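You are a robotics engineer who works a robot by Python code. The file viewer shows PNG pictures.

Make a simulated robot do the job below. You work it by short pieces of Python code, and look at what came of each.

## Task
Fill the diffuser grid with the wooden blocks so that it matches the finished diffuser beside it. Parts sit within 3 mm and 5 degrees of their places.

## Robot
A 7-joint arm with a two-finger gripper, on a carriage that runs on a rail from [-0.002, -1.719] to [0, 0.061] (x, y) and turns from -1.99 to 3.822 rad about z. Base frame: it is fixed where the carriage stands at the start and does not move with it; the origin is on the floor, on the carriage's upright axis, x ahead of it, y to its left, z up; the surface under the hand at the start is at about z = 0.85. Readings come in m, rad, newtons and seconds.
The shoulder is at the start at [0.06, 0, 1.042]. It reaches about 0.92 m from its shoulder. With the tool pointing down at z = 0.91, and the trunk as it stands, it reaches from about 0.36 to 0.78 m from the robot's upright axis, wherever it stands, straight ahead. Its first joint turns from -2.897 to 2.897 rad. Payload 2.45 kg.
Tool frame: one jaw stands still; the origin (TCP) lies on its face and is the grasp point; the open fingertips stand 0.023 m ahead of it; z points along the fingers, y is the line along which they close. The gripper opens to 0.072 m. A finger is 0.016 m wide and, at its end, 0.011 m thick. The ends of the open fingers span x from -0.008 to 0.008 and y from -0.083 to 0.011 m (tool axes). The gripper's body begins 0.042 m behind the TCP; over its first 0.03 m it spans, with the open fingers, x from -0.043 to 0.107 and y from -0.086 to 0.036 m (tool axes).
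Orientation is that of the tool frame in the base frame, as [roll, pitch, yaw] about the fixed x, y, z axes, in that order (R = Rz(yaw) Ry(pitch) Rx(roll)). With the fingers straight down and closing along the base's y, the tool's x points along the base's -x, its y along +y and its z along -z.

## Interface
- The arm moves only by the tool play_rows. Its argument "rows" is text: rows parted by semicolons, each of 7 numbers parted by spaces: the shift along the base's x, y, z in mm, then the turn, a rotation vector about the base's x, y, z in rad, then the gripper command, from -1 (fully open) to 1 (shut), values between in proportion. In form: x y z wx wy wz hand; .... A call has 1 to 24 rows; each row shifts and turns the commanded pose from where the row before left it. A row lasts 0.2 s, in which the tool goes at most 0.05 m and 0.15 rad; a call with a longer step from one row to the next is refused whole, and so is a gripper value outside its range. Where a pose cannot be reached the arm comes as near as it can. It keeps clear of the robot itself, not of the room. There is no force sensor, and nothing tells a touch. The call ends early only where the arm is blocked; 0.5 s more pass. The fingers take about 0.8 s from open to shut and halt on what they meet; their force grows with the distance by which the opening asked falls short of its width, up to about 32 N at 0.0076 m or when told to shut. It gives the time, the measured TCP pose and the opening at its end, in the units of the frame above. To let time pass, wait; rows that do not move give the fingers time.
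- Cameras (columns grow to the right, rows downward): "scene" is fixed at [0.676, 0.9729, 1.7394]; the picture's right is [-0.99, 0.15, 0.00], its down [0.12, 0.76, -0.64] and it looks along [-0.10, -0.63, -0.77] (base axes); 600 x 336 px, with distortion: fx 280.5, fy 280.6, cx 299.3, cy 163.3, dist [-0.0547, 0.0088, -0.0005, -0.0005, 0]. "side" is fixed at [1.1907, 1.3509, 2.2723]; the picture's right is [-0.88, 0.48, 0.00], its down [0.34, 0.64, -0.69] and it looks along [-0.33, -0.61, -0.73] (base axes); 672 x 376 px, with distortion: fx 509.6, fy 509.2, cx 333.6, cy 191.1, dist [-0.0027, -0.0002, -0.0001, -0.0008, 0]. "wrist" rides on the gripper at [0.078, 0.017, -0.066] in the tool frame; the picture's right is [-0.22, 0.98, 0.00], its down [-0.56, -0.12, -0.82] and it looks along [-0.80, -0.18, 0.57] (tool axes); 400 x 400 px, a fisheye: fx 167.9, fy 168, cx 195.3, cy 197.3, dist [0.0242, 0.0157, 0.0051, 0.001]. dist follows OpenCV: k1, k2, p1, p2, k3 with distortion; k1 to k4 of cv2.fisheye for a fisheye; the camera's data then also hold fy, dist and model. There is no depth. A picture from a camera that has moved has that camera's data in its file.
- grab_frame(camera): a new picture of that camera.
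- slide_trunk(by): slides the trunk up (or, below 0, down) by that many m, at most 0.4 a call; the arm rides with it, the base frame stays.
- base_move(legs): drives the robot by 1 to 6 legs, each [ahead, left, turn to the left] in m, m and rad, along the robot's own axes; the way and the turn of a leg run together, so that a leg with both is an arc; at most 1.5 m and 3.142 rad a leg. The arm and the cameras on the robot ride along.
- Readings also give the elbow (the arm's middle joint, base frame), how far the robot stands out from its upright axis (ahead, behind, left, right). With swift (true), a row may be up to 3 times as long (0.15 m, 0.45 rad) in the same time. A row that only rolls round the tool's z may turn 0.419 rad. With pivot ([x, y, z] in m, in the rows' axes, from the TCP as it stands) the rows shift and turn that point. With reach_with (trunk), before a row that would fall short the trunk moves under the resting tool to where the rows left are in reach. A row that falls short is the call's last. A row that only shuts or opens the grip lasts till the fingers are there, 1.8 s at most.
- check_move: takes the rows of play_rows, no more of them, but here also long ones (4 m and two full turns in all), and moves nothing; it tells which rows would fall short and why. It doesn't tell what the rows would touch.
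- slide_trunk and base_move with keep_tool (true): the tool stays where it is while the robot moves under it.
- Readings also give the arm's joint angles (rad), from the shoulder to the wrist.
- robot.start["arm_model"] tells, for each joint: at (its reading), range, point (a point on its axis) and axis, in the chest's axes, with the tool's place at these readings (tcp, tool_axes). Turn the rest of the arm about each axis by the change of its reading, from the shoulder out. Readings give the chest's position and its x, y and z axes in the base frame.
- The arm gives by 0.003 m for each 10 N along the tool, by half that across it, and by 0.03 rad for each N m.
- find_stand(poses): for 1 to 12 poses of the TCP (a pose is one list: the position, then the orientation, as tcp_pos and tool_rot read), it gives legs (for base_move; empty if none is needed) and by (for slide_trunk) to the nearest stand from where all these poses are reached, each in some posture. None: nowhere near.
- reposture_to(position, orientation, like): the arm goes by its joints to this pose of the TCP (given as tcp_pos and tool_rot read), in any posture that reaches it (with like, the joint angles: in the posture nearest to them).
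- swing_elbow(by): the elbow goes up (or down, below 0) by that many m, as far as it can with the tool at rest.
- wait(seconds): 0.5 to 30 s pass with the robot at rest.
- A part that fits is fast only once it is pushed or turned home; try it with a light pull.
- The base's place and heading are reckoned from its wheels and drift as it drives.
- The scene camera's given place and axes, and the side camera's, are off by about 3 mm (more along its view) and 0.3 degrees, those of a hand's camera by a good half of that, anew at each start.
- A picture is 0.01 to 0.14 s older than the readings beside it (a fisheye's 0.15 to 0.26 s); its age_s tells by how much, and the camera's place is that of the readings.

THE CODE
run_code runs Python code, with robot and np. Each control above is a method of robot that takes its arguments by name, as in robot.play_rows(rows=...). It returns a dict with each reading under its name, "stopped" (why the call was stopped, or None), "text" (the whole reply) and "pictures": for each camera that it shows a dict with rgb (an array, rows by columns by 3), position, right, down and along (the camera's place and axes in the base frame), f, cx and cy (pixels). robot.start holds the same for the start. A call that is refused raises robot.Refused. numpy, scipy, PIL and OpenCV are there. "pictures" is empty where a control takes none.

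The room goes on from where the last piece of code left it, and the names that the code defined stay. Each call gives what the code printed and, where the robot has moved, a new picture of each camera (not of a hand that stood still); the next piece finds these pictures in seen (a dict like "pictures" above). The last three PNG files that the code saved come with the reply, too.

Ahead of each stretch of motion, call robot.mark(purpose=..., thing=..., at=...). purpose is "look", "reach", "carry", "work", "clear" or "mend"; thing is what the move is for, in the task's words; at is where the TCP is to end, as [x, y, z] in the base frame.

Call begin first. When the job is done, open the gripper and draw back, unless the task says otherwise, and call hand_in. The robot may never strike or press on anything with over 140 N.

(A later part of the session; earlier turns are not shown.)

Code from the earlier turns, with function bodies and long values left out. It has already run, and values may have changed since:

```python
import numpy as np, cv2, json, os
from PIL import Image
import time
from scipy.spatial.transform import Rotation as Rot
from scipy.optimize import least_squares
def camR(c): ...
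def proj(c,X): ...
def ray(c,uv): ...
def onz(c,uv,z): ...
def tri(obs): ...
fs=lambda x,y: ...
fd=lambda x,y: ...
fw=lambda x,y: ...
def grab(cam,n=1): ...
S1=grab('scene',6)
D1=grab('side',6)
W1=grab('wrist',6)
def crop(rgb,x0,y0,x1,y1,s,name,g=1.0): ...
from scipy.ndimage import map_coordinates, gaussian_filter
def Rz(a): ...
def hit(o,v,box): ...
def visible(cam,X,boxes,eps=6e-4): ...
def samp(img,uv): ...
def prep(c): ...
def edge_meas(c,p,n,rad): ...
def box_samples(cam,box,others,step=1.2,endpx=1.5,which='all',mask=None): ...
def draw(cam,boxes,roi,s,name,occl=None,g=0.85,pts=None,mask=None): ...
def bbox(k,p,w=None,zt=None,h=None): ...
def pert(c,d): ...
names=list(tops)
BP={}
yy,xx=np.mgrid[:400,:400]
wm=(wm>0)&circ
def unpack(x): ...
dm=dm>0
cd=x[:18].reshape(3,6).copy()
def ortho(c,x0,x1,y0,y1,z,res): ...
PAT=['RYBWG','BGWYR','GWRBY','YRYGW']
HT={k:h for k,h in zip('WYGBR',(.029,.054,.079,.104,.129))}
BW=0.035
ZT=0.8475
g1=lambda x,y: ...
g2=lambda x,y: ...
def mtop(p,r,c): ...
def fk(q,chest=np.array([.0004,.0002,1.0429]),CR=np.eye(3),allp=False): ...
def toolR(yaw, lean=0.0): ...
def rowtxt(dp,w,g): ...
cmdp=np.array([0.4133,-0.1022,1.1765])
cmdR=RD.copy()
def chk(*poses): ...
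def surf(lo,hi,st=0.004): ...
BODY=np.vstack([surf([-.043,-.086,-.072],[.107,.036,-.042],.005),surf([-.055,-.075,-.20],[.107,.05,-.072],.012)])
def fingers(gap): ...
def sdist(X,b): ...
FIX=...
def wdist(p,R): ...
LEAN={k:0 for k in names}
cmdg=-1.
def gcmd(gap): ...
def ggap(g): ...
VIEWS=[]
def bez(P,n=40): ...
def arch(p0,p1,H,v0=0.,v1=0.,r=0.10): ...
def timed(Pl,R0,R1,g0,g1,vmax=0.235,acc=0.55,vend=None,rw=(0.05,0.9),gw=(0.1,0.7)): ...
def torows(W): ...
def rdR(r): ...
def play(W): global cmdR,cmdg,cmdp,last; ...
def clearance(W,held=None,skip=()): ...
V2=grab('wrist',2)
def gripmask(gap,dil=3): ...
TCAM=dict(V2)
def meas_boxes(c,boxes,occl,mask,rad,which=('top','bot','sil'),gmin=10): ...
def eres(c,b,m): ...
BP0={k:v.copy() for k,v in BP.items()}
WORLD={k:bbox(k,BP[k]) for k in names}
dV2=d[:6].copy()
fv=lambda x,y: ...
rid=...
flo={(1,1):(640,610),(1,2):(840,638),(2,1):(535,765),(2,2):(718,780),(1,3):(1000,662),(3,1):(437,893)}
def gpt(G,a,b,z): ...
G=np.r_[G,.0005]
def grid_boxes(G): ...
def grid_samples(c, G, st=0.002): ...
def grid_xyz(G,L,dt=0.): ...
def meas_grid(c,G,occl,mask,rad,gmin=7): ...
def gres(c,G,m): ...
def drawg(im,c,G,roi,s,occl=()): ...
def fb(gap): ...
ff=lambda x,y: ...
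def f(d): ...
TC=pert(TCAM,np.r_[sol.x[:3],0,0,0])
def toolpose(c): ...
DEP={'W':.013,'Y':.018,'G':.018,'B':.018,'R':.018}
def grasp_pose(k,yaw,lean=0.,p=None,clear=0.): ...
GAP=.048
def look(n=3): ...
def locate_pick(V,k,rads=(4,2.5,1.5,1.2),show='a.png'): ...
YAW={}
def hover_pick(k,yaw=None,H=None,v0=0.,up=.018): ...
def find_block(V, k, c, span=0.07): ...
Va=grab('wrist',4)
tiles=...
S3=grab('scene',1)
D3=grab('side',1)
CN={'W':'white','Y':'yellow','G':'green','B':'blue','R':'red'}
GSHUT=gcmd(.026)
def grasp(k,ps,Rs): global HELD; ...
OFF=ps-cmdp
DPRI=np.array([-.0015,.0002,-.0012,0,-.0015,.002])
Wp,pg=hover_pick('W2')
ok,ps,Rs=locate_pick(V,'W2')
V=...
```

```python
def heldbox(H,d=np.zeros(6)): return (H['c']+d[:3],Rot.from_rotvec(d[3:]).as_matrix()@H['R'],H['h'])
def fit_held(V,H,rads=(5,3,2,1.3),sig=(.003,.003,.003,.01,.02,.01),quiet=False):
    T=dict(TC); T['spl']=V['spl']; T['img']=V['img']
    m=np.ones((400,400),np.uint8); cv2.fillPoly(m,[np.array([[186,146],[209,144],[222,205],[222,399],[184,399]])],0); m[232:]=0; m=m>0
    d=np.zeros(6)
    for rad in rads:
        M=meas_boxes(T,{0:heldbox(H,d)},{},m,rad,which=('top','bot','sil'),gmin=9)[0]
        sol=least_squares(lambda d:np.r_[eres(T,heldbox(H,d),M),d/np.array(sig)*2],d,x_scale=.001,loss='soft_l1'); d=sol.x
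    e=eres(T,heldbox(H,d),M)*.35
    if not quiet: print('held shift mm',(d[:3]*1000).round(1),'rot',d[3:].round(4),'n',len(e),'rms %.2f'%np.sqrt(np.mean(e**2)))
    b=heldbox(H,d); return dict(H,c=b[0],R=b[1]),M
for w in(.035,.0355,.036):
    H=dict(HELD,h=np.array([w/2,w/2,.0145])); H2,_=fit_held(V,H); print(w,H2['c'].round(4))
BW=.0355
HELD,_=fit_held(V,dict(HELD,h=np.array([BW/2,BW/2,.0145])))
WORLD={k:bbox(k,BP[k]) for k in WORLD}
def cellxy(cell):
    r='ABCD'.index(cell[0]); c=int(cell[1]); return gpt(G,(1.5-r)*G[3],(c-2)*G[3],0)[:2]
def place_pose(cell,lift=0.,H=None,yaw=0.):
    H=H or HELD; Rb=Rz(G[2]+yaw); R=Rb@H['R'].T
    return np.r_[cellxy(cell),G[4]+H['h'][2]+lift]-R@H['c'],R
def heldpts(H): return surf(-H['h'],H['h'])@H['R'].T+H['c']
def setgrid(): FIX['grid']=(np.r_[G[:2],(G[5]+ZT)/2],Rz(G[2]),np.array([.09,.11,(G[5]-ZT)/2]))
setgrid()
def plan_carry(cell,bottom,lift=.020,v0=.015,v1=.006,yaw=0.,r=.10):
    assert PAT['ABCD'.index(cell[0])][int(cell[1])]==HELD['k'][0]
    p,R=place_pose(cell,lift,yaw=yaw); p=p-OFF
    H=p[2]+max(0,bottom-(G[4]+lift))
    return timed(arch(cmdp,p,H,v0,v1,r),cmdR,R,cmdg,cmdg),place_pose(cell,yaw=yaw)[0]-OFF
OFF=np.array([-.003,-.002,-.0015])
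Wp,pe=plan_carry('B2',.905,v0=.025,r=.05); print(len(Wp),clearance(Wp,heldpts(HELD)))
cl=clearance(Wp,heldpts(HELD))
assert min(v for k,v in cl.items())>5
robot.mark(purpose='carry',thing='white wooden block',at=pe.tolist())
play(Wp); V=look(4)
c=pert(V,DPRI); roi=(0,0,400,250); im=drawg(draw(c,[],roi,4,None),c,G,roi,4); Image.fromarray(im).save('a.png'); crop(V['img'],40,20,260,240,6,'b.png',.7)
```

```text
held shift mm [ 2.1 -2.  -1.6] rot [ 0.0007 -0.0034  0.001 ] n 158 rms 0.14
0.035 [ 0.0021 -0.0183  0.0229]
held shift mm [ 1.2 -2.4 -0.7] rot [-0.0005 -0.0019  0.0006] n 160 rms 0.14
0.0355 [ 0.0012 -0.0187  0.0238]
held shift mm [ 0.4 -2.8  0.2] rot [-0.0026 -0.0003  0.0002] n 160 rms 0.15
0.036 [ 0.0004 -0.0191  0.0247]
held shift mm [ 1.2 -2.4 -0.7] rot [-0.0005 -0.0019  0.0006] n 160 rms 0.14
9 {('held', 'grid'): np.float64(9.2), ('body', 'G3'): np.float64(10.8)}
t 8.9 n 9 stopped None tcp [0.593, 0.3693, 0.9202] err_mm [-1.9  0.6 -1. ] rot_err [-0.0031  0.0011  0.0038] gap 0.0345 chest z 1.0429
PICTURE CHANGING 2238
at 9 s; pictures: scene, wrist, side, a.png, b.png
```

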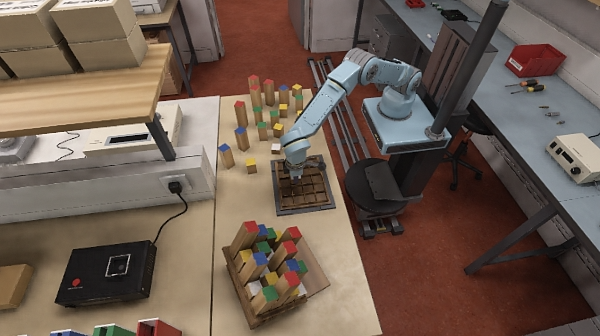

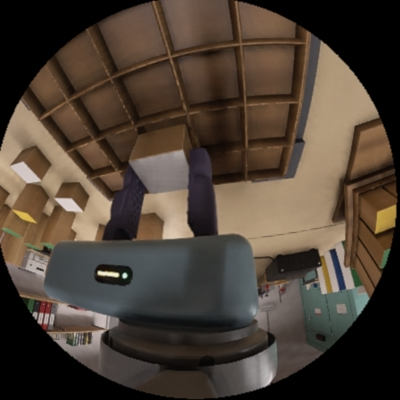

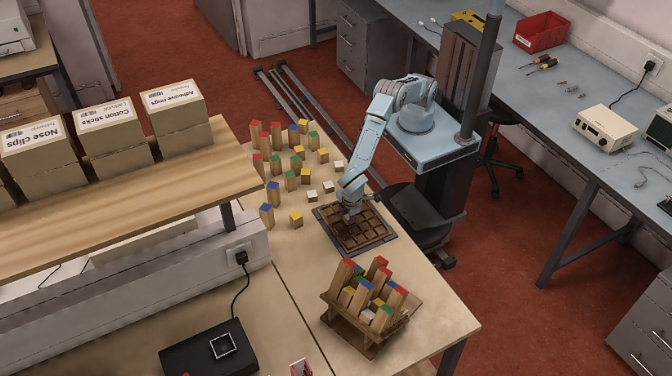

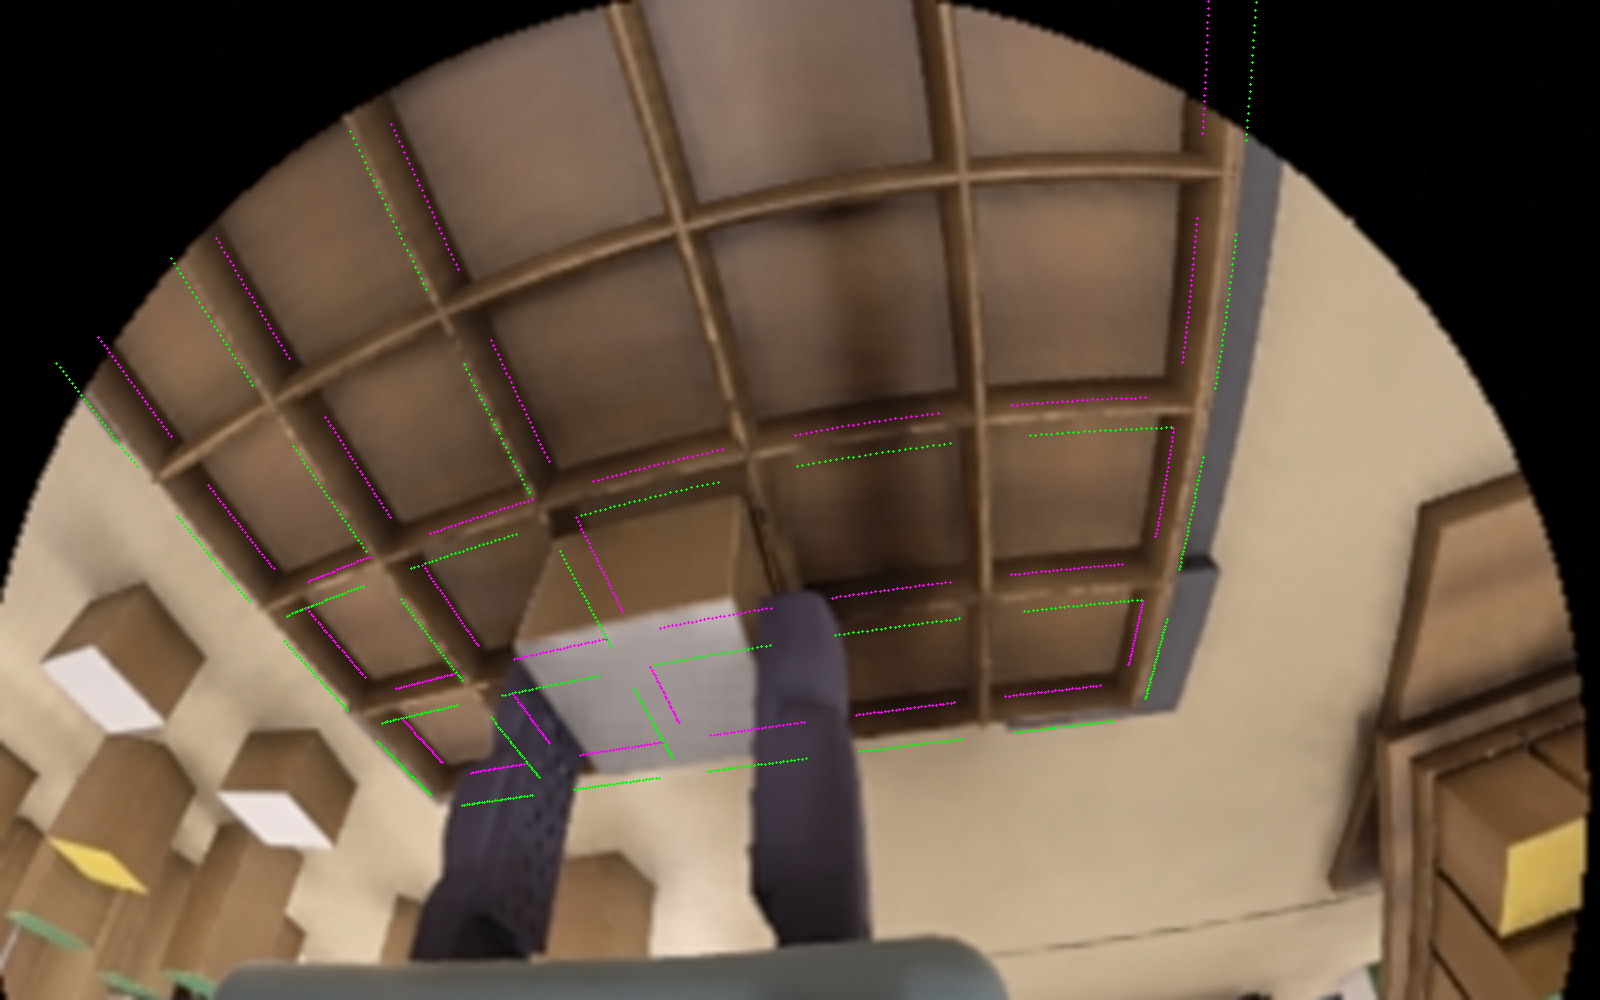

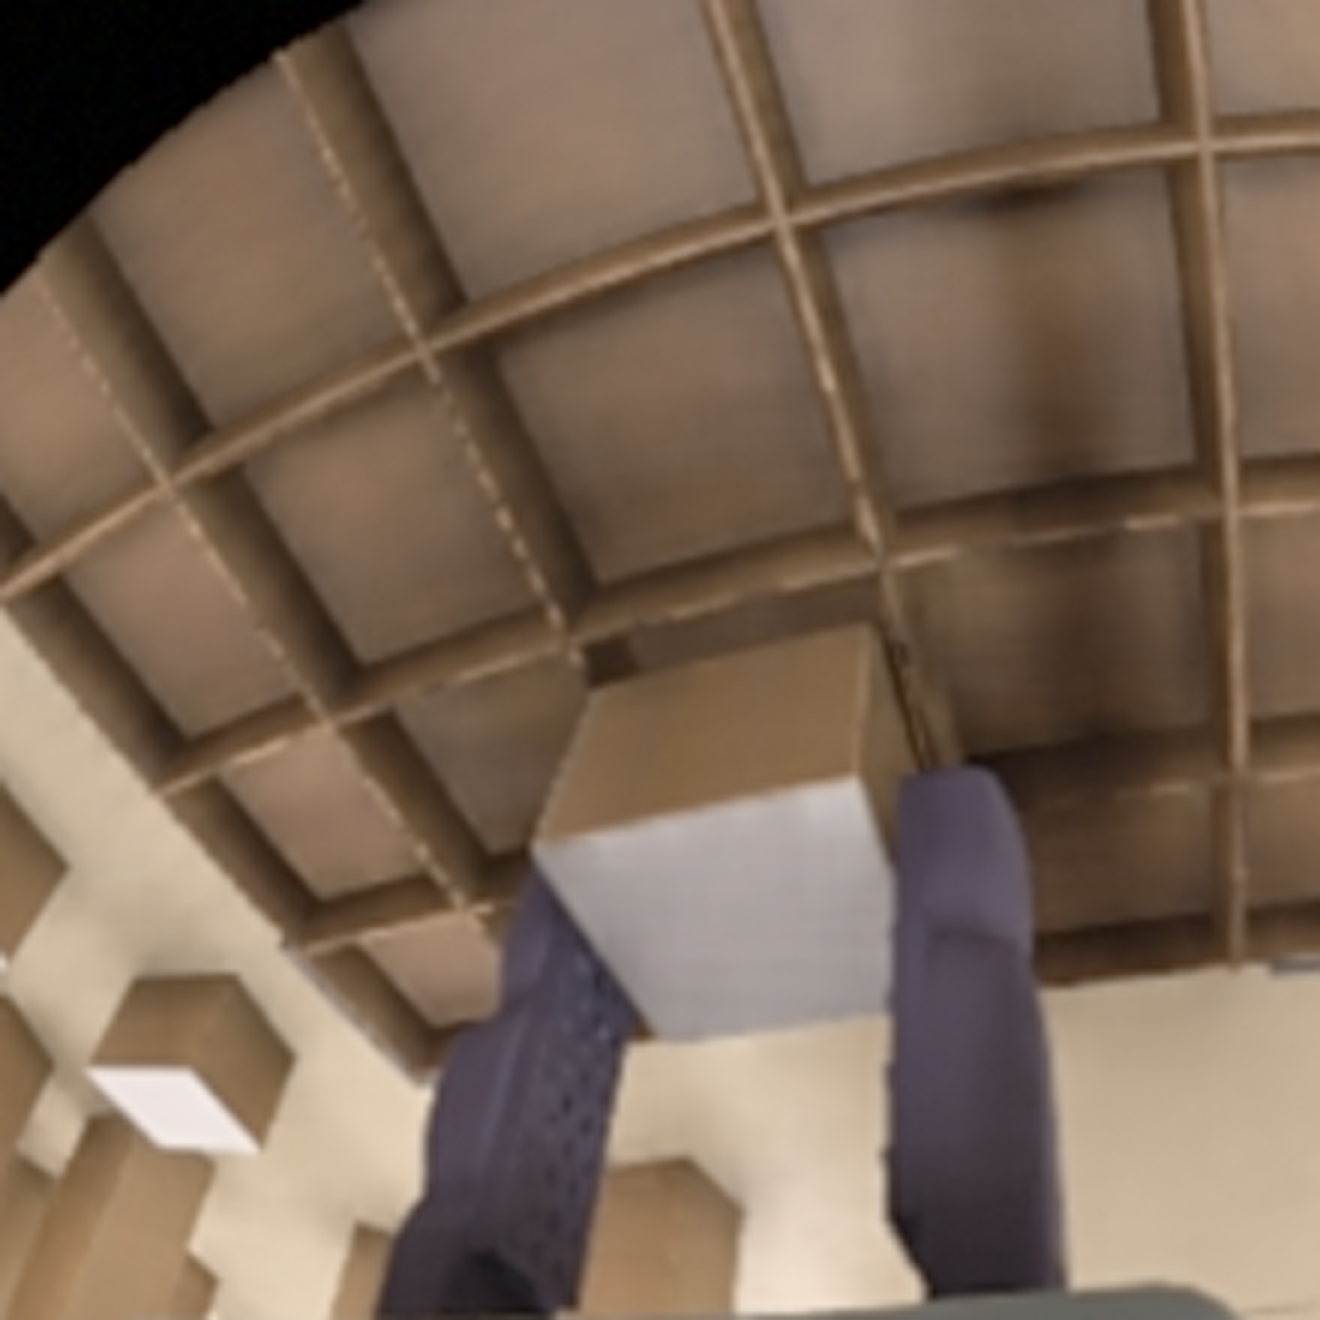

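```python
def look(n=3):
    V=grab('wrist',n); a=[gaussian_filter(np.log(f['rgb'].astype(float).mean(2)+25),1.2) for f in V['all']]
    df=a[0]-a[-1]; df=df-gaussian_filter(df,12); ch=int(((np.abs(df)>.14)&(np.hypot(xx-197,yy-198)<185)).sum())
    if ch>15: print('PICTURE CHANGING',ch)
    V['changing']=ch>15; V['cmd']=(cmdp.copy(),cmdR.copy()); V['gap']=last['finger_gap']; V['read']=(np.array(last['tcp_pos']),rdR(last)); del V['all']
    return prep(V)
V=look(4); VG1=V
fz=lambda x,y:np.array([40+(x+.5)/6-.5,20+(y+.5)/6-.5])
rid2={(1,1):(165,487),(1,2):(425,352),(1,3):(782,217),(1,4):(1203,147),(2,0):(160,792),(2,1):(330,718),(2,2):(570,637),(2,3):(882,565),(2,4):(1231,512),(3,0):(303,950),(3,1):(465,910),(3,4):(1240,775)}
flo2={(2,2,1):(597,585),(2,1,1):(365,665),(2,0,1):(190,740),(2,4,-1):(1198,462),(3,0,1):(325,897)}
def f(x):
    G=x[:9]; c=pert(V,x[9:15]); c0=pert(V2,x[15:21]); r=[]
    for (i,j),uv in rid2.items(): r+=list((proj(c,gpt(G,(i-2)*G[3],(j-2.5)*G[3],G[5]))[0]-fz(*uv))/.4)
    for (i,j,s),uv in flo2.items(): r+=list((proj(c,gpt(G,(i-2)*G[3]-G[6],(j-2.5)*G[3]+s*G[6],G[4]))[0]-fz(*uv))/.5)
    for (i,j),uv in rid.items(): r+=list((proj(c0,gpt(G,(i-2)*G[3],(j-2.5)*G[3],G[5]))[0]-fv(*uv))/.6)
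    for (i,j),uv in flo.items(): r+=list((proj(c0,gpt(G,(i-2)*G[3]-G[6],(j-2.5)*G[3]-G[6],G[4]))[0]-fv(*uv))/.6)
    r+=list((proj(c0,gpt(G,-2*G[3]-G[7],-2.5*G[3]-G[7],G[4]))[0]-fv(487,283))/.6)
    return np.r_[r,(x[9:15]-DPRI)/np.array([.0008]*3+[.002]*3),(x[15:21]-dV2)/np.array([.0005]*3+[.002]*3),(G[8]-.0004)/1e-4]
sol=least_squares(f,np.r_[G,DPRI,dV2],x_scale=.001); x=sol.x; print(x[:9].round(4),x[9:15].round(4),x[15:].round(4),np.std(sol.fun))
G=x[:9].copy(); dG1=x[9:15].copy()
# finer grid features: wall feet (edges), ridges (bright lines), plate edge
def grid_samples(c,G,st=0.002):
    o=Rz(G[2]).T@(c['position']-np.r_[G[:2],0]); L=[]
    u=np.arange(.17,.84,st/G[3])
    for ax,(n1,n2) in enumerate(((5,5),(6,4))):
        for i in range(n1):
            m=i-(n1-1)/2; s=np.sign(o[ax]-m*G[3]); far=abs(o[ax]-m*G[3])/(o[2]-G[4])
            for j in range(n2):
                for q in u:
                    t=j-n2/2+q
                    if far>0.06: L.append((ax,m,t,s,0))
                    if far<0.9 and not(i in(0,n1-1) and s*m<0 and far>.3): L.append((ax,m,t,0,1))
        for s in(-1,1):
            for t in np.arange(-n2/2-.1,n2/2+.1,st/G[3]):
                if s*o[ax]>(n1-1)/2*G[3]+.03: L.append((ax,s*(n1-1)/2,t,s,2))
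    return np.array(L)
def line_meas(c,p,n,rad):
    ts=np.arange(-rad-2,rad+2.01,0.25); tg=np.c_[-n[:,1],n[:,0]]; pr=0
    for a in(-1.5,-.75,0,.75,1.5): pr=pr+samp(c['spl'],p[:,None]+a*tg[:,None]+ts[None,:,None]*n[:,None])/5
    Y=pr@np.array([.5,.5,0]); m=Y[:,6:-6]-(Y[:,:-12]+Y[:,12:])/2; mn=Y[:,6:-6]-np.maximum(Y[:,:-12],Y[:,12:]); tt=ts[6:-6]
    pk=(m[:,1:-1]>=m[:,:-2])&(m[:,1:-1]>m[:,2:])&(mn[:,1:-1]>4)
    sc=np.where(pk&(np.abs(tt[1:-1])<=rad),m[:,1:-1],0); k=sc.argmax(1)+1; i=np.arange(len(p)); a,b,cc=m[i,k-1],m[i,k],m[i,k+1]
    off=0.5*(a-cc)/np.minimum(a-2*b+cc,-1e-9)
    return tt[k]+np.clip(off,-1,1)*.25,np.where(sc.max(1)>0,b*1.5,0)
def meas_grid(c,G,occl,mask,rad,gmin=7):
    L=grid_samples(c,G); X=grid_xyz(G,L); p=proj(c,X)
    q=np.clip(np.round(p).astype(int),0,399); ok=mask[q[:,1],q[:,0]]
    ok&=visible(c,X,[(b[0],b[1],b[2]+.0012) for b in occl])
    gb=list(grid_boxes(G).values())
    G2=G.copy(); G2[6]+=.005; ok&=np.where(L[:,4]==0,visible(c,X+[0,0,1e-4],gb,eps=.002)&visible(c,grid_xyz(G2,L)+[0,0,1e-4],gb,eps=.002),True)
    ds=np.linalg.norm(X-c['position'],axis=1); ok&=ds<np.where(L[:,4]==1,.24,.33)
    L,X,p=L[ok],X[ok],p[ok]
    if len(L)<3: return None
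    t=proj(c,grid_xyz(G,L,1e-4))-p; t/=np.linalg.norm(t,axis=1)[:,None]; n=np.c_[-t[:,1],t[:,0]]
    d,g=edge_meas(c,p,n,rad); d2,g2=line_meas(c,p,n,rad); rg=L[:,4]==1; d=np.where(rg,d2,d); g=np.where(rg,g2,g); ok=g>gmin
    if ok.sum()<3: return None
    return (L[ok],(p+d[:,None]*n)[ok],n[ok],np.clip(g[ok]/40,.25,.9))
def held_world(c,H):
    p,R=toolpose(c); return (p+R@H['c'],R@H['R'],H['h'])
HELD,_=fit_held(V,HELD)
c=pert(V,dG1); hb=held_world(c,HELD); mg=meas_grid(c,G,[hb],gripmask(.0345),2.)
roi=(0,0,400,220); im=drawg(draw(c,[hb],roi,4,None),c,G,roi,4,[hb]); Image.fromarray(im).save('a.png')
draw(c,[],roi,4,'b.png',pts=mg[1])
```

```text
[5.683e-01 3.467e-01 4.000e-04 4.080e-02 8.624e-01 8.736e-01 1.600e-03
 1.010e-02 4.000e-04] [-0.0007 -0.0002 -0.0001 -0.002  -0.0034  0.0031] [-0.0012  0.0006 -0.0026 -0.0032 -0.0005  0.0023] 0.8607295856419778
held shift mm [ 0.5  0.2 -0.2] rot [-0.0013 -0.0028  0.0016] n 186 rms 0.10
at 9 s; pictures: a.png, b.png
```

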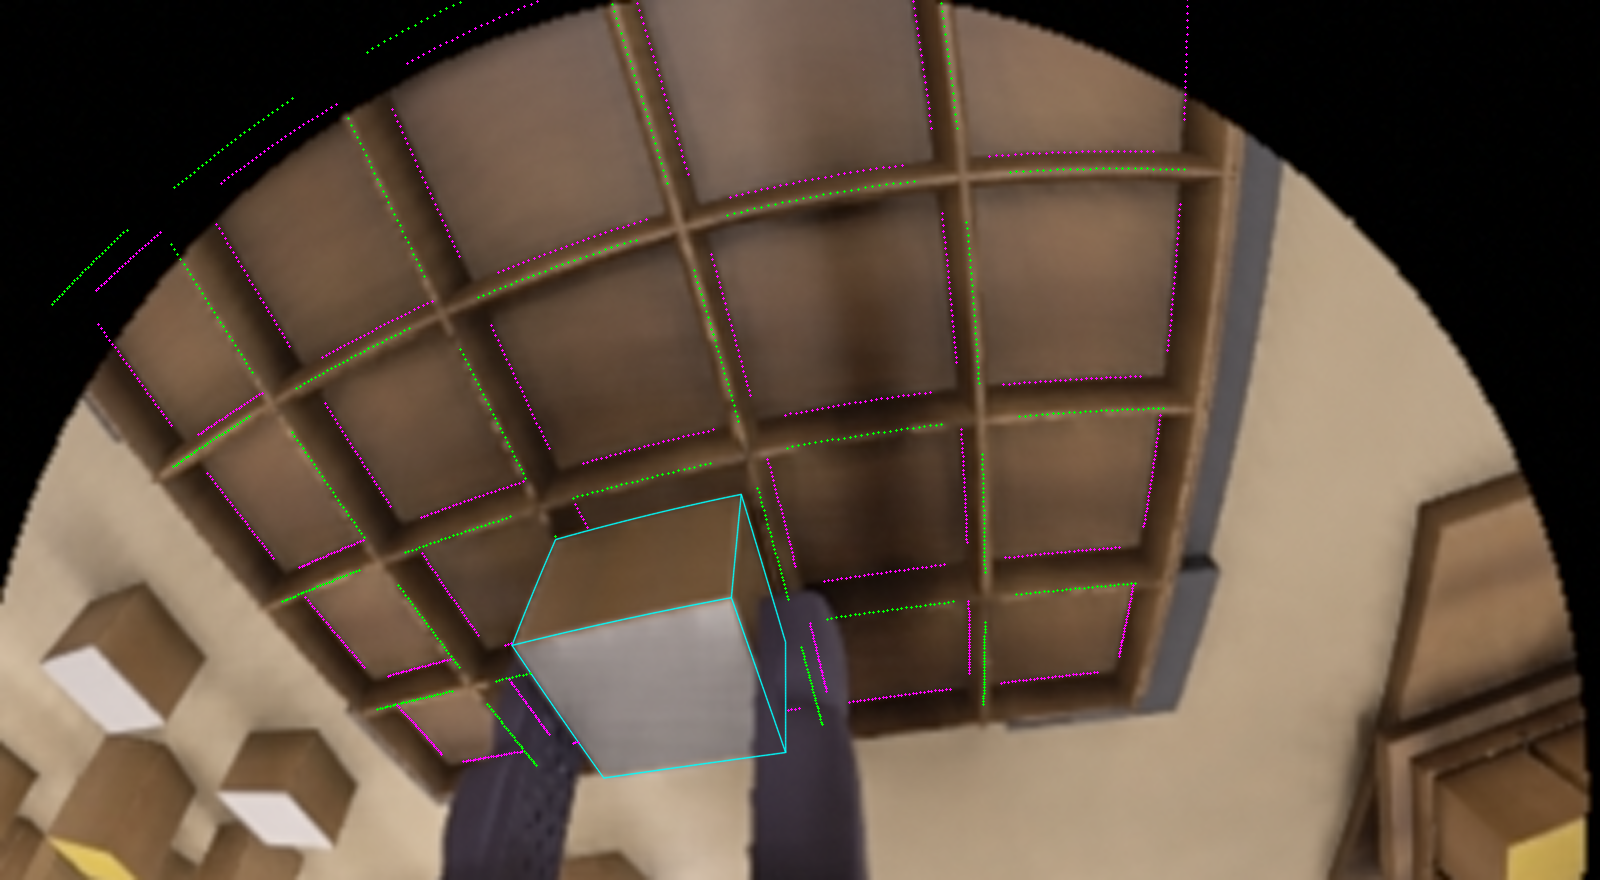

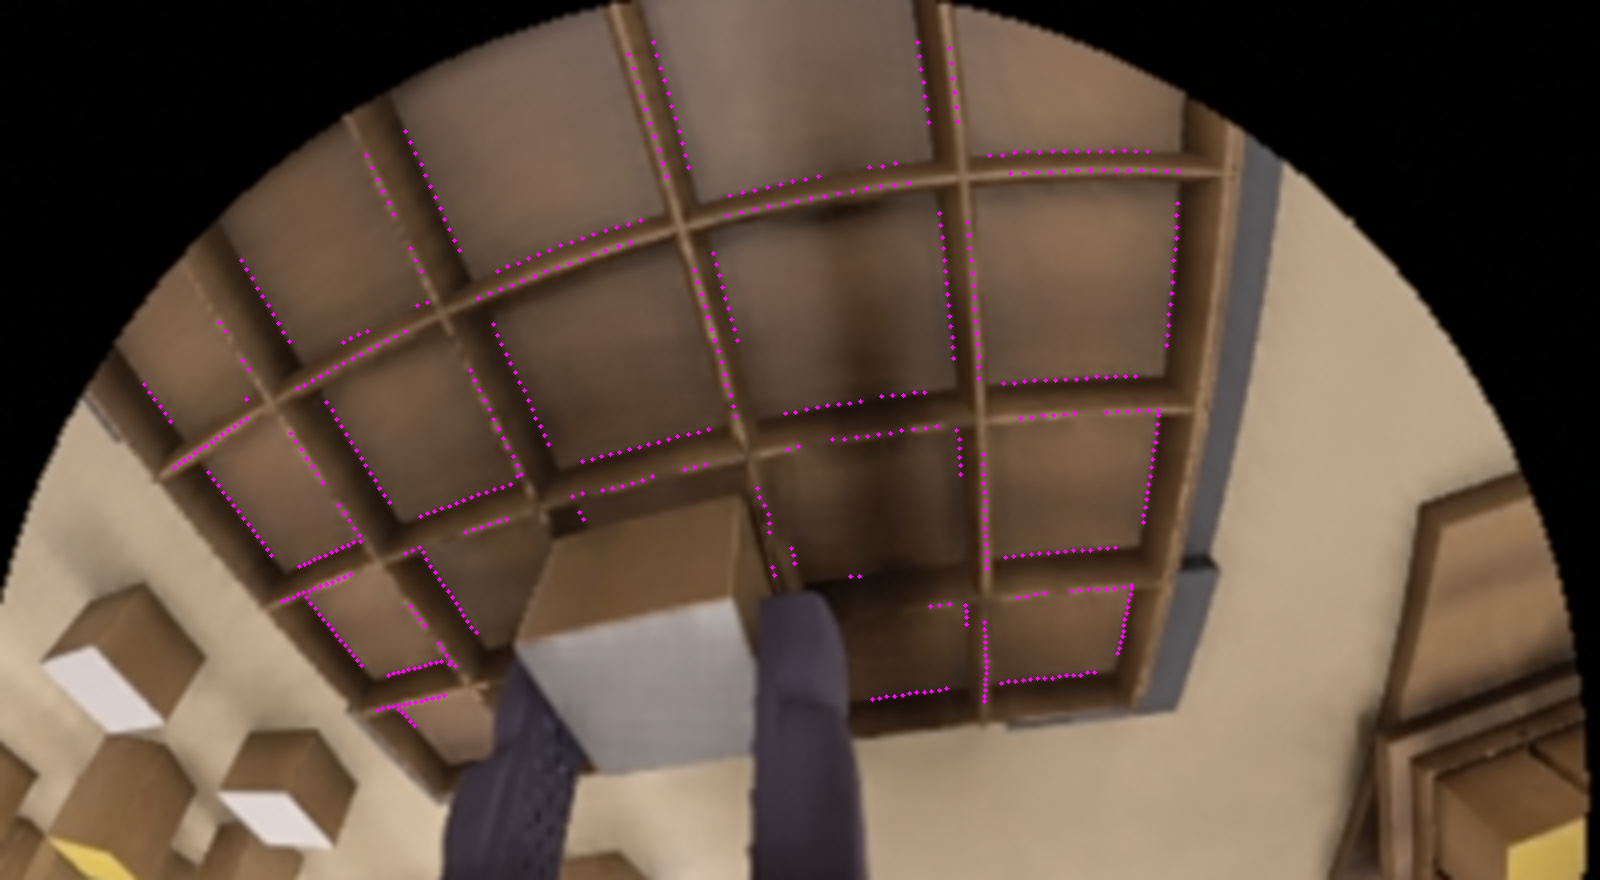

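```python
from scipy.sparse import lil_matrix
BPs={k:v.copy() for k,v in BP.items()}
BAV=[dict(V=S1,d=cd[0].copy(),mask=None,w2=None,fixed=True),dict(V=D1,d=cd[1].copy(),mask=dm,w2=None,fixed=True),dict(V=W1,d=cd[2].copy(),mask=wm,w2=None),dict(V=V2,d=dV2.copy(),mask=gripmask(.048),w2=None)]
def dof(V,c): return np.r_[c['position']-V['position'],Rot.from_matrix(camR(c).T@camR(V)).as_rotvec()]
for v in VIEWS: BAV.append(dict(V=v['V'],d=dof(v['V'],v['c']),mask=gripmask(.048),w2=True))
BAV.append(dict(V=VG1,d=dG1.copy(),mask=gripmask(.0345),w2=None,held=True))
print(len(BAV))
nb=len(names); nv=len(BAV)
x=np.r_[BW,ZT,[HT[k] for k in 'WYGBR'],G[:8],np.zeros(6),np.concatenate([BP[k] for k in names]),np.concatenate([v['d'] for v in BAV])]
iB=21; iV=iB+3*nb
def up(x):
    bx={k:bbox(k,x[iB+3*i:iB+3*i+3],w=x[0],zt=x[1],h=x[2+'WYGBR'.index(k[0])]) for i,k in enumerate(names)}
    return bx,np.r_[x[7:15],.0004],[pert(v['V'],x[iV+6*i:iV+6*i+6]) for i,v in enumerate(BAV)]
for it in range(3):
    bx,Gx,cs_=up(x); MM=[]
    for v,c in zip(BAV,cs_):
        b2={k:b for k,b in bx.items() if k!='W2' or v['w2']}; oc={}
        if v.get('held'): oc['h']=held_world(c,HELD)
        if v['V'] is V2: oc['h']=bbox('W2',[.5248,.1095,.25])
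        if v['V'] in (S1,D1,W1) if False else any(v['V'] is q for q in (S1,D1,W1)): oc['h']=bbox('W2',BP0['W2'])
        M=meas_boxes(c,b2,oc,v['mask'],1.2)
        mg=None if v.get('fixed') or v['V'] is W1 else meas_grid(c,Gx,list(b2.values())+list(oc.values()),v['mask'],1.3)
        MM.append((M,mg))
    def f(x):
        bx,Gx,cs_=up(x); r=[]
        for i,(v,c,(M,mg)) in enumerate(zip(BAV,cs_,MM)):
            r+=[eres(c,bx[k],m)*.5 for k,m in M.items()]
            if mg: r.append(gres(c,Gx,mg)*.5)
            d=x[iV+6*i:iV+6*i+6]
            if v.get('fixed'): r.append(d/np.array([.003]*3+[.004]*3))
            else:
                Rt=camR(v['V']).T@camR(TC); r.append((d-np.r_[Rt@x[15:18],Rt@x[18:21]])/np.array([.0005]*3+[.0015]*3))
        r.append(x[15:21]/np.array([.0015]*3+[.002]*3)); return np.concatenate(r)
    sol=least_squares(f,x,x_scale=.001,loss='soft_l1',max_nfev=5); x=sol.x
    print(np.sqrt(np.mean(sol.fun**2))*.7,x[:7].round(4),x[7:15].round(4),x[15:21].round(4))
print(x[iV:].reshape(-1,6).round(4))
```

```text
7
0.18960632736891248 [0.0355 0.8483 0.0292 0.0544 0.0791 0.1044 0.1299] [ 0.5727  0.347  -0.0092  0.0412  0.8633  0.8748  0.002   0.0106] [-0.      0.0006 -0.0003  0.0005  0.0018  0.0082]
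0.1691543879853312 [0.0355 0.8484 0.0292 0.0544 0.0791 0.1044 0.1299] [ 0.5723  0.3472 -0.0069  0.0412  0.8632  0.8748  0.002   0.0104] [ 0.0001  0.0007 -0.0003  0.001  -0.0003  0.0032]
0.1600443613705605 [0.0355 0.8491 0.0291 0.0543 0.079  0.1042 0.1296] [ 0.5702  0.3511 -0.0023  0.0411  0.8639  0.8754  0.002   0.0104] [-0.0001  0.0044 -0.0005  0.0011 -0.0006 -0.0022]
[[-0.0026 -0.0013 -0.0018  0.0016  0.0023 -0.0006]
 [ 0.0006  0.0003 -0.0002  0.0039 -0.0039 -0.0012]
 [ 0.0003  0.0044  0.0005 -0.0019 -0.0009  0.0026]
 [-0.0011  0.0043 -0.0007 -0.001  -0.0017  0.0025]
 [-0.0024  0.0042  0.0011 -0.0007 -0.0007  0.003 ]
 [-0.0011  0.0042 -0.0002 -0.0009 -0.0006  0.0018]
 [ 0.0011  0.0045  0.0024 -0.0007 -0.0003  0.0021]]
at 9 s; pictures: none, as the robot has not moved
```

```python
def gn(f,x,n=4,eps=1e-6,cov=False):
    # f returns (data residuals, prior residuals); Cauchy weights on the data only
    x=x.copy()
    for it in range(n):
        a,b=f(x); r=np.r_[a,b]; J=np.empty((len(r),len(x)))
        for i in range(len(x)):
            y=x.copy(); y[i]+=eps; J[:,i]=(np.concatenate(f(y))-r)/eps
        w=np.r_[1/np.sqrt(1+(a/(1.5 if it==0 else .8))**2),np.ones(len(b))]
        Jw=J*w[:,None]; A=Jw.T@Jw+np.eye(len(x))*1e2
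        x-=np.linalg.solve(A,Jw.T@(r*w))
    return (x,np.linalg.inv(A)) if cov else x
for it in range(3):
    bx,Gx,cs_=up(x); MM=[]
    for v,c in zip(BAV,cs_):
        b2={k:b for k,b in bx.items() if k!='W2' or v['w2']}; oc={}
        if v.get('held'): oc['h']=held_world(c,HELD)
        if v['V'] is V2: oc['h']=bbox('W2',[.5248,.1095,.25])
        if any(v['V'] is q for q in (S1,D1,W1)): oc['h']=bbox('W2',BP0['W2'])
        M=meas_boxes(c,b2,oc,v['mask'],1.2)
        mg=None if v.get('fixed') or v['V'] is W1 else meas_grid(c,Gx,list(b2.values())+list(oc.values()),v['mask'],1.3)
        MM.append((M,mg))
    def f(x):
        bx,Gx,cs_=up(x); r=[]; pr=[]
        for i,(v,c,(M,mg)) in enumerate(zip(BAV,cs_,MM)):
            r+=[eres(c,bx[k],m)*.7 for k,m in M.items()]
            if mg: r.append(gres(c,Gx,mg)*.7)
            d=x[iV+6*i:iV+6*i+6]
            if v.get('fixed'): pr.append(d/np.array([.003]*3+[.004]*3))
            else:
                Rt=camR(v['V']).T@camR(TC); pr.append((d-np.r_[Rt@x[15:18],Rt@x[18:21]])/np.array([.0005]*3+[.0015]*3))
        pr.append(x[15:21]/np.array([.001]*3+[.002]*3)); return np.concatenate(r),np.concatenate(pr)*1.5
    x,C=gn(f,x,3,cov=True)
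    print(np.sqrt(np.mean(f(x)[0]**2))*.5,x[:7].round(5),x[7:15].round(5),x[15:21].round(4))
print(x[iV:].reshape(-1,6).round(4)); print(np.sqrt(np.diag(C))[:15].round(5))
```

```text
0.15443141796433998 [0.03546 0.84877 0.02909 0.05432 0.07902 0.10437 0.12971] [ 5.7058e-01  3.4857e-01 -7.4000e-04  4.1060e-02  8.6358e-01  8.7497e-01
  2.0600e-03  1.0500e-02] [-0.0002  0.0018 -0.0002  0.0014 -0.0009 -0.0032]
0.15261920464201365 [0.03546 0.84878 0.02909 0.05432 0.07903 0.10438 0.1297 ] [ 5.7057e-01  3.4857e-01 -7.1000e-04  4.1070e-02  8.6358e-01  8.7497e-01
  2.0600e-03  1.0500e-02] [-0.0002  0.0018 -0.0002  0.0014 -0.0009 -0.0032]
0.15231437228372108 [0.03547 0.84875 0.02909 0.05432 0.07903 0.10438 0.12973] [ 5.7060e-01  3.4859e-01 -8.3000e-04  4.1070e-02  8.6355e-01  8.7495e-01
  2.0600e-03  1.0500e-02] [-0.0002  0.0018 -0.0002  0.0015 -0.001  -0.0031]
[[-0.0021 -0.002  -0.0015  0.001   0.0021 -0.0001]
 [ 0.0008  0.0001 -0.0004  0.0033 -0.0037 -0.0002]
 [ 0.0006  0.0018  0.0003 -0.0022 -0.0019  0.0034]
 [-0.0004  0.0017 -0.001  -0.0014 -0.0014  0.0037]
 [-0.0017  0.0017  0.0007 -0.0012 -0.0007  0.0039]
 [-0.0004  0.0017 -0.0005 -0.0013 -0.0007  0.0029]
 [ 0.0014  0.0019  0.0017 -0.0014 -0.0017  0.0036]]
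[4.0e-05 7.0e-04 9.0e-05 9.0e-05 3.4e-04 4.4e-04 2.9e-04 6.1e-04 6.1e-04
 9.8e-04 5.0e-05 6.9e-04 6.9e-04 7.0e-05 9.0e-05]
at 9 s; pictures: none, as the robot has not moved
```

```python
BW=0.0355; ZT=float(x[1]); HT={k:.0291+.0251*i for i,k in enumerate('WYGBR')}; G=np.r_[x[7:15],.0004]
for i,k in enumerate(names): BP[k]=x[iB+3*i:iB+3*i+3].copy()
WORLD={k:bbox(k,BP[k]) for k in WORLD}; setgrid()
cd=x[iV:].reshape(-1,6)[:3].copy(); DPRI=np.array([0,.0018,0,-.0014,-.0013,.0035])
HELD['c'][1]+=.0198-TC['position'][1]; TC['position'][1]=.0198; TCAM['position']=TC['position'].copy()
PLACED={}
def locate_place(V,cell,rads=(3.5,2.2,1.3),show='a.png',yaw=0.,roi=(30,0,350,240),s=4):
    global HELD
    HELD,Mh=fit_held(V,HELD,rads=(4,2.5,1.3))
    mk=gripmask(V['gap']); d=DPRI.copy()
    for rad in rads:
        c=pert(V,d); hb=held_world(c,HELD)
        M=meas_boxes(c,WORLD,{'h':hb},mk,rad); mg=meas_grid(c,G,list(WORLD.values())+[hb],mk,rad)
        def f(d):
            c=pert(V,d)
            return np.concatenate([np.zeros(1)]+[eres(c,WORLD[j],m)*(.7 if j in PLACED else .5) for j,m in M.items()]+([gres(c,G,mg)] if mg else [])),(d-DPRI)/np.array([.0012]*3+[.002]*3)*2
        d,C=gn(f,d,3,cov=True)
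    c=pert(V,d); hb=held_world(c,HELD); p,R=toolpose(c); bot=hb[0]-hb[1][:,2]*hb[2][2]
    eg=gres(c,G,mg)/mg[3]*.35 if mg else np.zeros(1)
    er=np.r_[bot[:2]-cellxy(cell),bot[2]-G[4]]; rv=Rot.from_matrix(hb[1]@Rz(G[2]+yaw).T).as_rotvec()
    bad={j:round(float(np.median(np.abs(eres(c,WORLD[j],m)/m[3]*.35))),2) for j,m in M.items() if len(m[0])>25}
    print(cell,'foot off mm',(er*1000).round(1),'tilt deg',np.degrees(rv).round(2),'grid n',len(eg),'med %.2f'%np.median(np.abs(eg)),'cam',d.round(4),'sd',(np.sqrt(np.diag(C))[:3]*1000).round(2),'seen-cmd',((p-cmdp)*1000).round(1),{j:v for j,v in bad.items() if v>.5})
    VIEWS.append(dict(V=V,c=c,world=dict(WORLD),held=dict(HELD)))
    if show:
        im=drawg(draw(c,list(WORLD.values())+[hb],roi,s,None,g=.7),c,G,roi,s,list(WORLD.values())+[hb]); Image.fromarray(im).save(show)
    return p,R,er,rv
def lower(cell,ps,Rs,lift=.0006,yaw=0.):
    pt,Rt=place_pose(cell,lift,yaw=yaw); pc=cmdp+(pt-ps); Rc=Rt@Rs.T@cmdR
    dz=cmdp[2]-pc[2]; a=np.r_[pc[:2],pc[2]+min(dz-.002,max(.0145,dz-.006))]; b=np.r_[pc[:2],pc[2]+.0085]
    Wp=[(a,Rc,cmdg),(b,Rc,cmdg),(np.r_[pc[:2],pc[2]+.003],Rc,cmdg),(pc,Rc,cmdg)]
    robot.mark(purpose='carry',thing=CN[HELD['k'][0]]+' wooden block',at=pc.tolist())
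    return play(Wp)
ps,Rs,er,rv=locate_place(VG1,'B2'); print(HELD['c'])
if np.abs(er[:2]).max()<.005 and er[2]>.014:
    lower('B2',ps,Rs); V=look(); ps,Rs,er,rv=locate_place(V,'B2',show='b.png')
```

```text
held shift mm [ 0.  0. -0.] rot [-0.0006 -0.0004  0.0006] n 186 rms 0.10
B2 foot off mm [ 0.5  1.1 18.8] tilt deg [-0.16 -0.15  0.22] grid n 644 med 0.10 cam [ 0.0014  0.0019  0.0018 -0.0011 -0.0012  0.0035] sd [0.08 0.06 0.07] seen-cmd [-1.6 -1.1 -0.8] {}
[ 0.00171407 -0.01770163  0.0236053 ]
t 9.9 n 4 stopped None tcp [0.5954, 0.3671, 0.9036] err_mm [ 0.9 -0.4  0.6] rot_err [-0.0019 -0.0015 -0.0015] gap 0.0345 chest z 1.0429
held shift mm [ 0.4  0.4 -0.6] rot [-0.0068  0.0004 -0.0033] n 141 rms 0.13
B2 foot off mm [-0.8  0.2  2.4] tilt deg [ 0.57 -0.11  0.14] grid n 606 med 0.10 cam [-0.002   0.0022 -0.0012 -0.001  -0.0016  0.0053] sd [0.07 0.05 0.06] seen-cmd [-2.  -1.6  0.4] {}
at 10 s; pictures: scene, wrist, side, a.png, b.png
```

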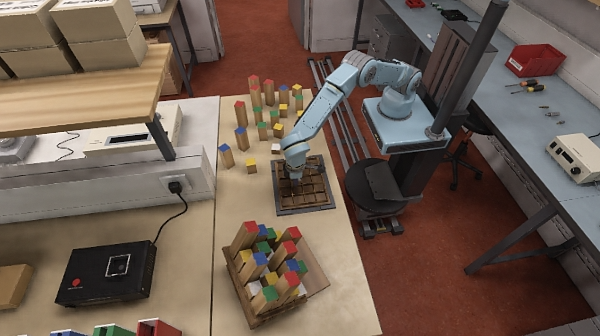

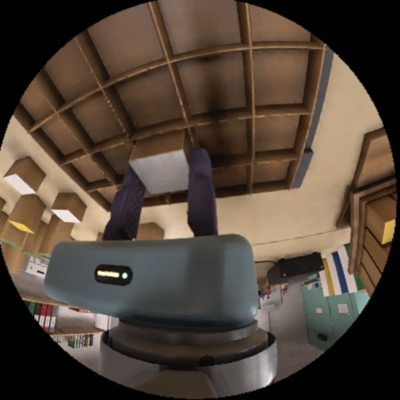

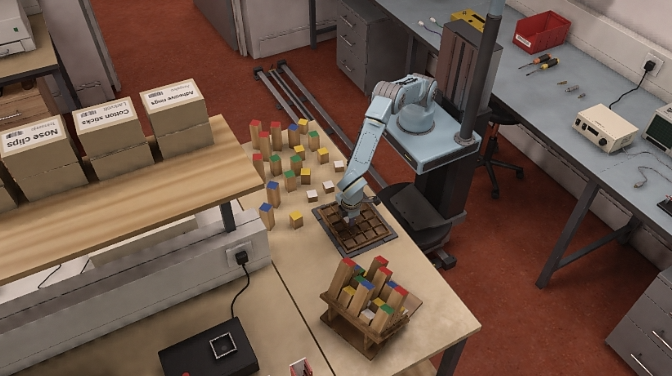

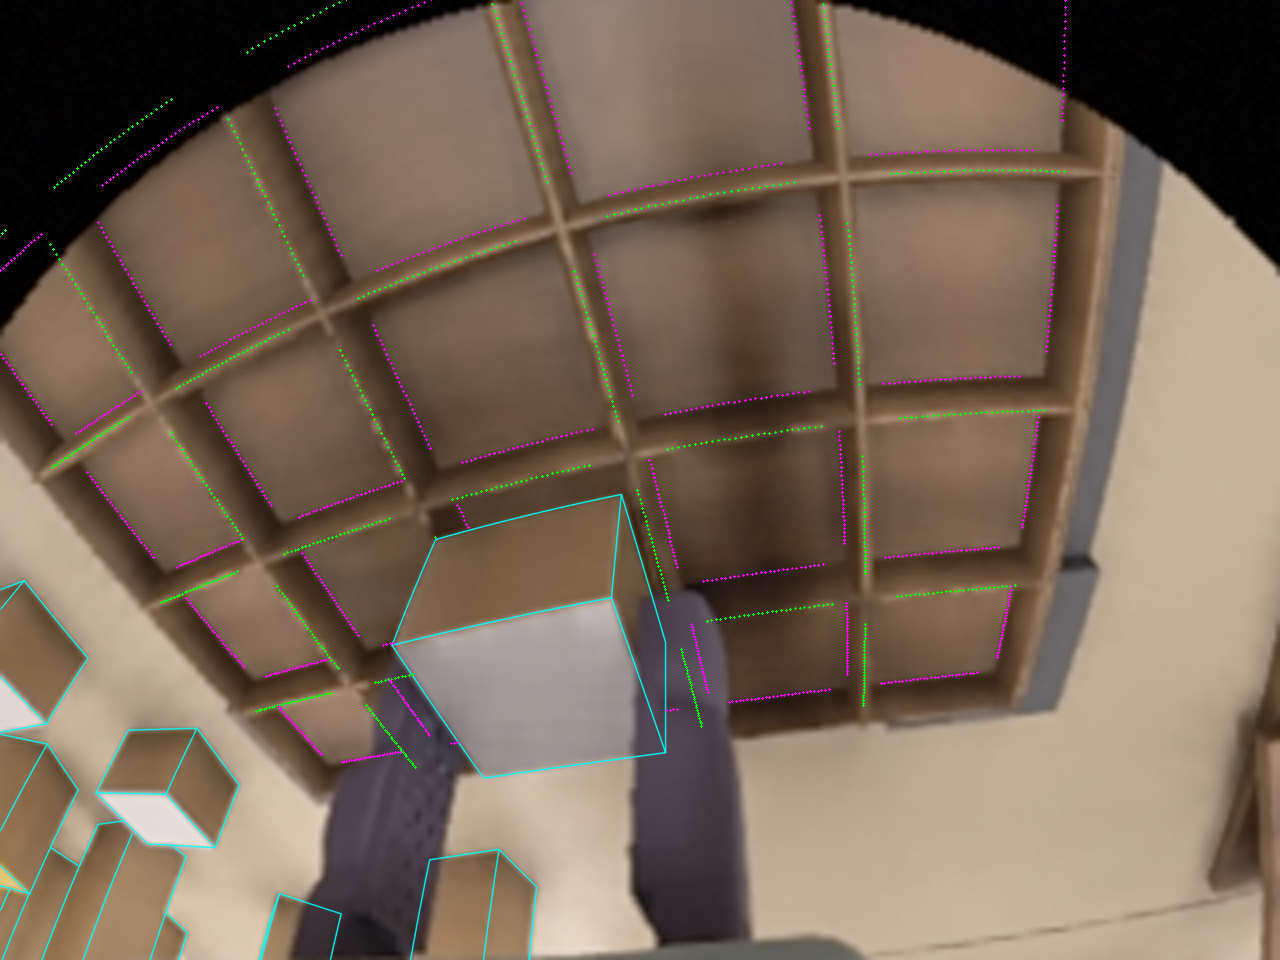

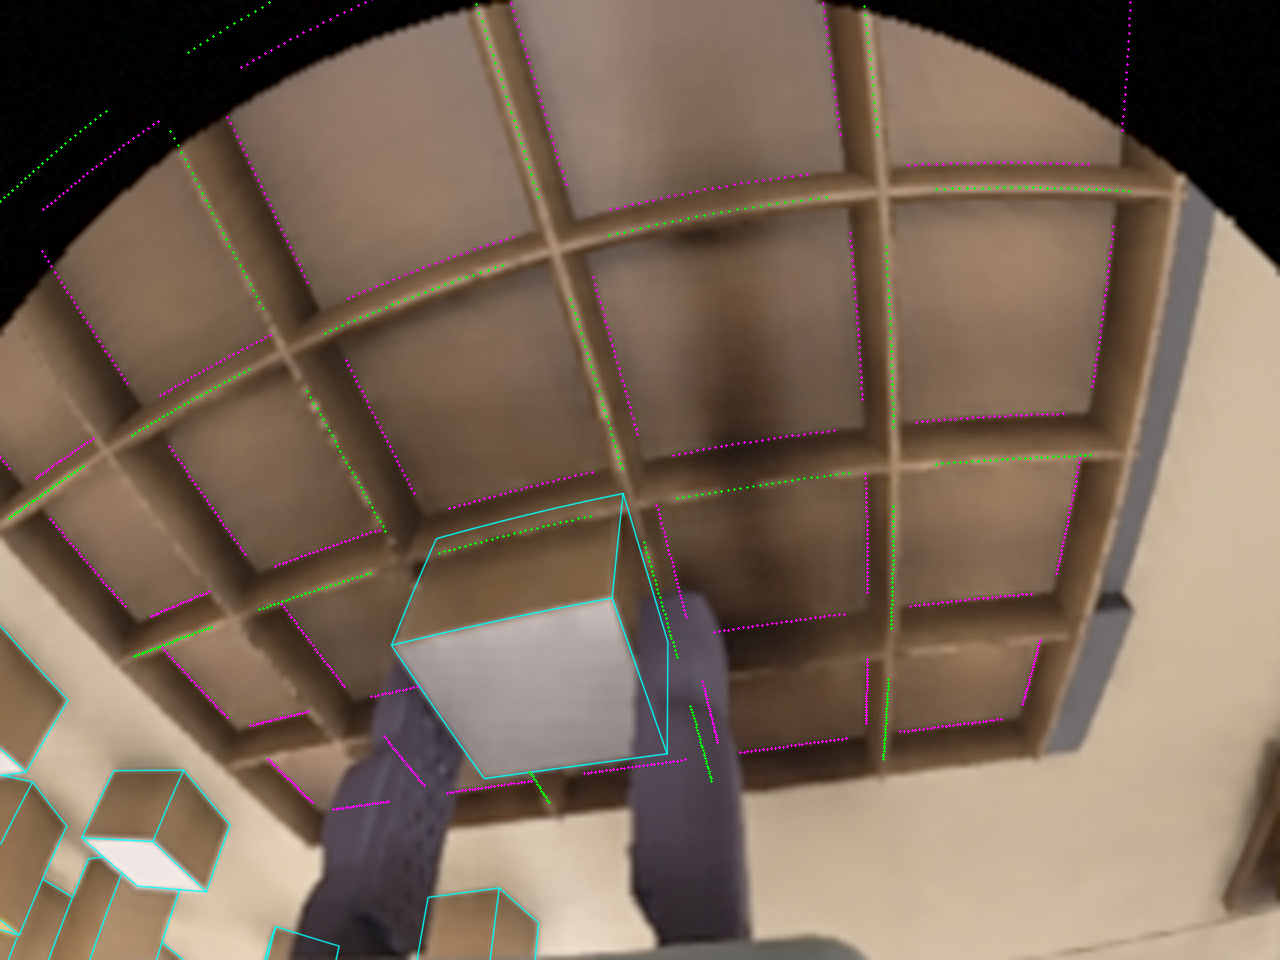

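```python
def clear2(W,start,held=None,world=None):
    obs={**(WORLD if world is None else world),**FIX}; out=[]; prev=start
    seq=[start]
    for w in W:
        for a in(.25,.5,.75,1.): seq.append((prev[0]+(w[0]-prev[0])*a,Rot.from_rotvec(a*Rot.from_matrix(w[1]@prev[1].T).as_rotvec()).as_matrix()@prev[1],w[2]))
        prev=w
    for p,R,g in seq:
        p=p+OFF; parts={'body':BODY,'fing':fingers(max(ggap(g),.0355))}
        if held is not None: parts['held']=held
        o={}
        for nm,Pt in parts.items():
            X=p+Pt@R.T
            for k,b in obs.items():
                if k in('duct','shelf','grid') or np.linalg.norm((b[0]-p)[:2])<(0.22 if nm=='body' else .13): o[(nm,k)]=sdist(X,b)
        out.append((p,o))
    return out
def judge(cl,need=.015):
    # a gap may be as tight as at either end only near that end
    p0,o0=cl[0]; p1,o1=cl[-1]; worst=(1,None)
    for p,o in cl:
        h0=np.linalg.norm((p-p0)[:2]); h1=np.linalg.norm((p-p1)[:2])
        for k,v in o.items():
            lim=min(need,min(o0.get(k,1),.006 if h0<.004 else 1)-.0015+.3*max(0,h0-.004),min(o1.get(k,1),.006 if h1<.004 else 1)-.0015+.3*max(0,h1-.004))
            if v-lim<worst[0]: worst=(v-lim,k,round(v*1000,1))
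    return worst
def auto_arch(start,p1,R1,g1,held=None,v0=0.,v1=.004,world=None,**kw):
    best=None
    for H in np.arange(max(start[0][2]+v0,p1[2]+v1),1.22,.008):
        for r in(.14,.08,.04):
            for q0,q1 in((0,0),(.5,0),(0,.5),(.5,.5),(.8,.8)):
                a=v0+q0*(H-start[0][2]-v0); b=v1+q1*(H-p1[2]-v1)
                if (q0 and H-start[0][2]-v0<.012) or (q1 and H-p1[2]-v1<.012): continue
                Wp=timed(arch(start[0],p1,H,a,b,r),start[1],R1,start[2],g1,**kw)
                if max(wdist(w[0],w[1]) for w in Wp)>.722: continue
                if best is not None and len(Wp)+(.14-r)*8+q0+q1>=best[0]: continue
                j=judge(clear2(Wp,start,held,world))
                if j[0]>=0: best=(len(Wp)+(.14-r)*8+q0+q1,Wp,H,r,q0,q1,j)
        if best is not None and H>best[2]+.02: break
    assert best is not None,'no path'
    print('path H %.3f r %.2f q %.1f %.1f rows %d'%(*best[2:6],len(best[1])),best[6][1:]); return best[1]
_BODY=BODY; BODY=np.vstack([surf([-.043,-.086,-.072],[.107,.036,-.042],.009),surf([-.055,-.075,-.20],[.107,.05,-.072],.025)])
from functools import lru_cache
_fing=fingers
@lru_cache(None)
def _f2(n): return _fing(n/1000)[::2]
def fingers(gap): return _f2(int(round(gap*1000)))
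def release_and_go(cell,k,yaw=None,down=0.,up=.018):
    global HELD
    h=HELD; kk=h['k']; b=(np.r_[cellxy(cell),G[4]+h['h'][2]],Rz(G[2]),h['h'])
    p0=cmdp-[0,0,down]; pre=([(p0,cmdR,cmdg)] if down>0 else [])+[(p0,cmdR,gcmd(GAP))]
    p1=p0+cmdR[:,1]*.003+[0,0,.005]; pre.append((p1,cmdR,gcmd(GAP)))
    world=dict(WORLD); world[cell]=b
    y=BP[k][2] if yaw is None else BP[k][2]+np.round((np.radians(yaw)-BP[k][2])/(np.pi/2))*np.pi/2
    YAW[k]=y-BP[k][2]
    pg,Rg=grasp_pose(k,y,np.radians(LEAN[k]),clear=.005); pg=pg-OFF; ph=pg+[0,0,DEP[k[0]]+up]
    Wp=auto_arch(pre[-1],ph,Rg,gcmd(GAP),v0=DEP[kk[0]],world=world)
    t=robot.check_move(rows=torows(pre+Wp)[0])['text']; assert 'every row' in t,t
    robot.mark(purpose='clear',thing=CN[kk[0]]+' wooden block',at=p0.tolist())
    play(pre[:-1]); WORLD[cell]=b; PLACED[cell]=kk; HELD=None
    robot.mark(purpose='reach',thing=CN[k[0]]+' wooden block',at=pg.tolist())
    play(pre[-1:]+Wp)
OFF=np.array([-.002,-.0012,-.0005]); USEGRID=True
t0=time.time(); release_and_go('B2','W1',down=.001); print(time.time()-t0)
V=look(); ok,ps,Rs=locate_pick(V,'W1'); print(ok)
def fixedview(name='b.png'):
    S_=grab('scene',1); D_=grab('side',1); bs=list(WORLD.values())
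    Image.fromarray(np.hstack([draw(pert(S_,cd[0]),bs,(210,68,345,222),6,None),draw(pert(D_,cd[1]),bs,(245,108,405,262),6,None)])).save(name)
fixedview()
```

```text
path H 0.931 r 0.14 q 0.0 0.0 rows 9 (('fing', 'B2'), np.float64(3.0))
t 10.6 n 2 stopped None tcp [0.5951, 0.3674, 0.9012] err_mm [ 0.6 -0.1 -0.8] rot_err [-0.0019 -0.0015 -0.0015] gap 0.0481 chest z 1.0429
t 13.0 n 10 stopped None tcp [0.4898, 0.0982, 0.9177] err_mm [-1.3  0.9 -1.6] rot_err [-0.0007 -0.0008  0.0009] gap 0.0481 chest z 1.0429
2.536027193069458
W1 moved mm [-0.1 -0.1] deg 0.1 n 185 rms 0.07 cam [0.0019 0.0025 0.0004 0.0011 0.0003 0.003 ] seen-cmd [-1.8  0.2 -0.8] [0.0017 0.0006 0.0041]
 others {}
True
at 13 s; pictures: scene, wrist, side, a.png, b.png
```

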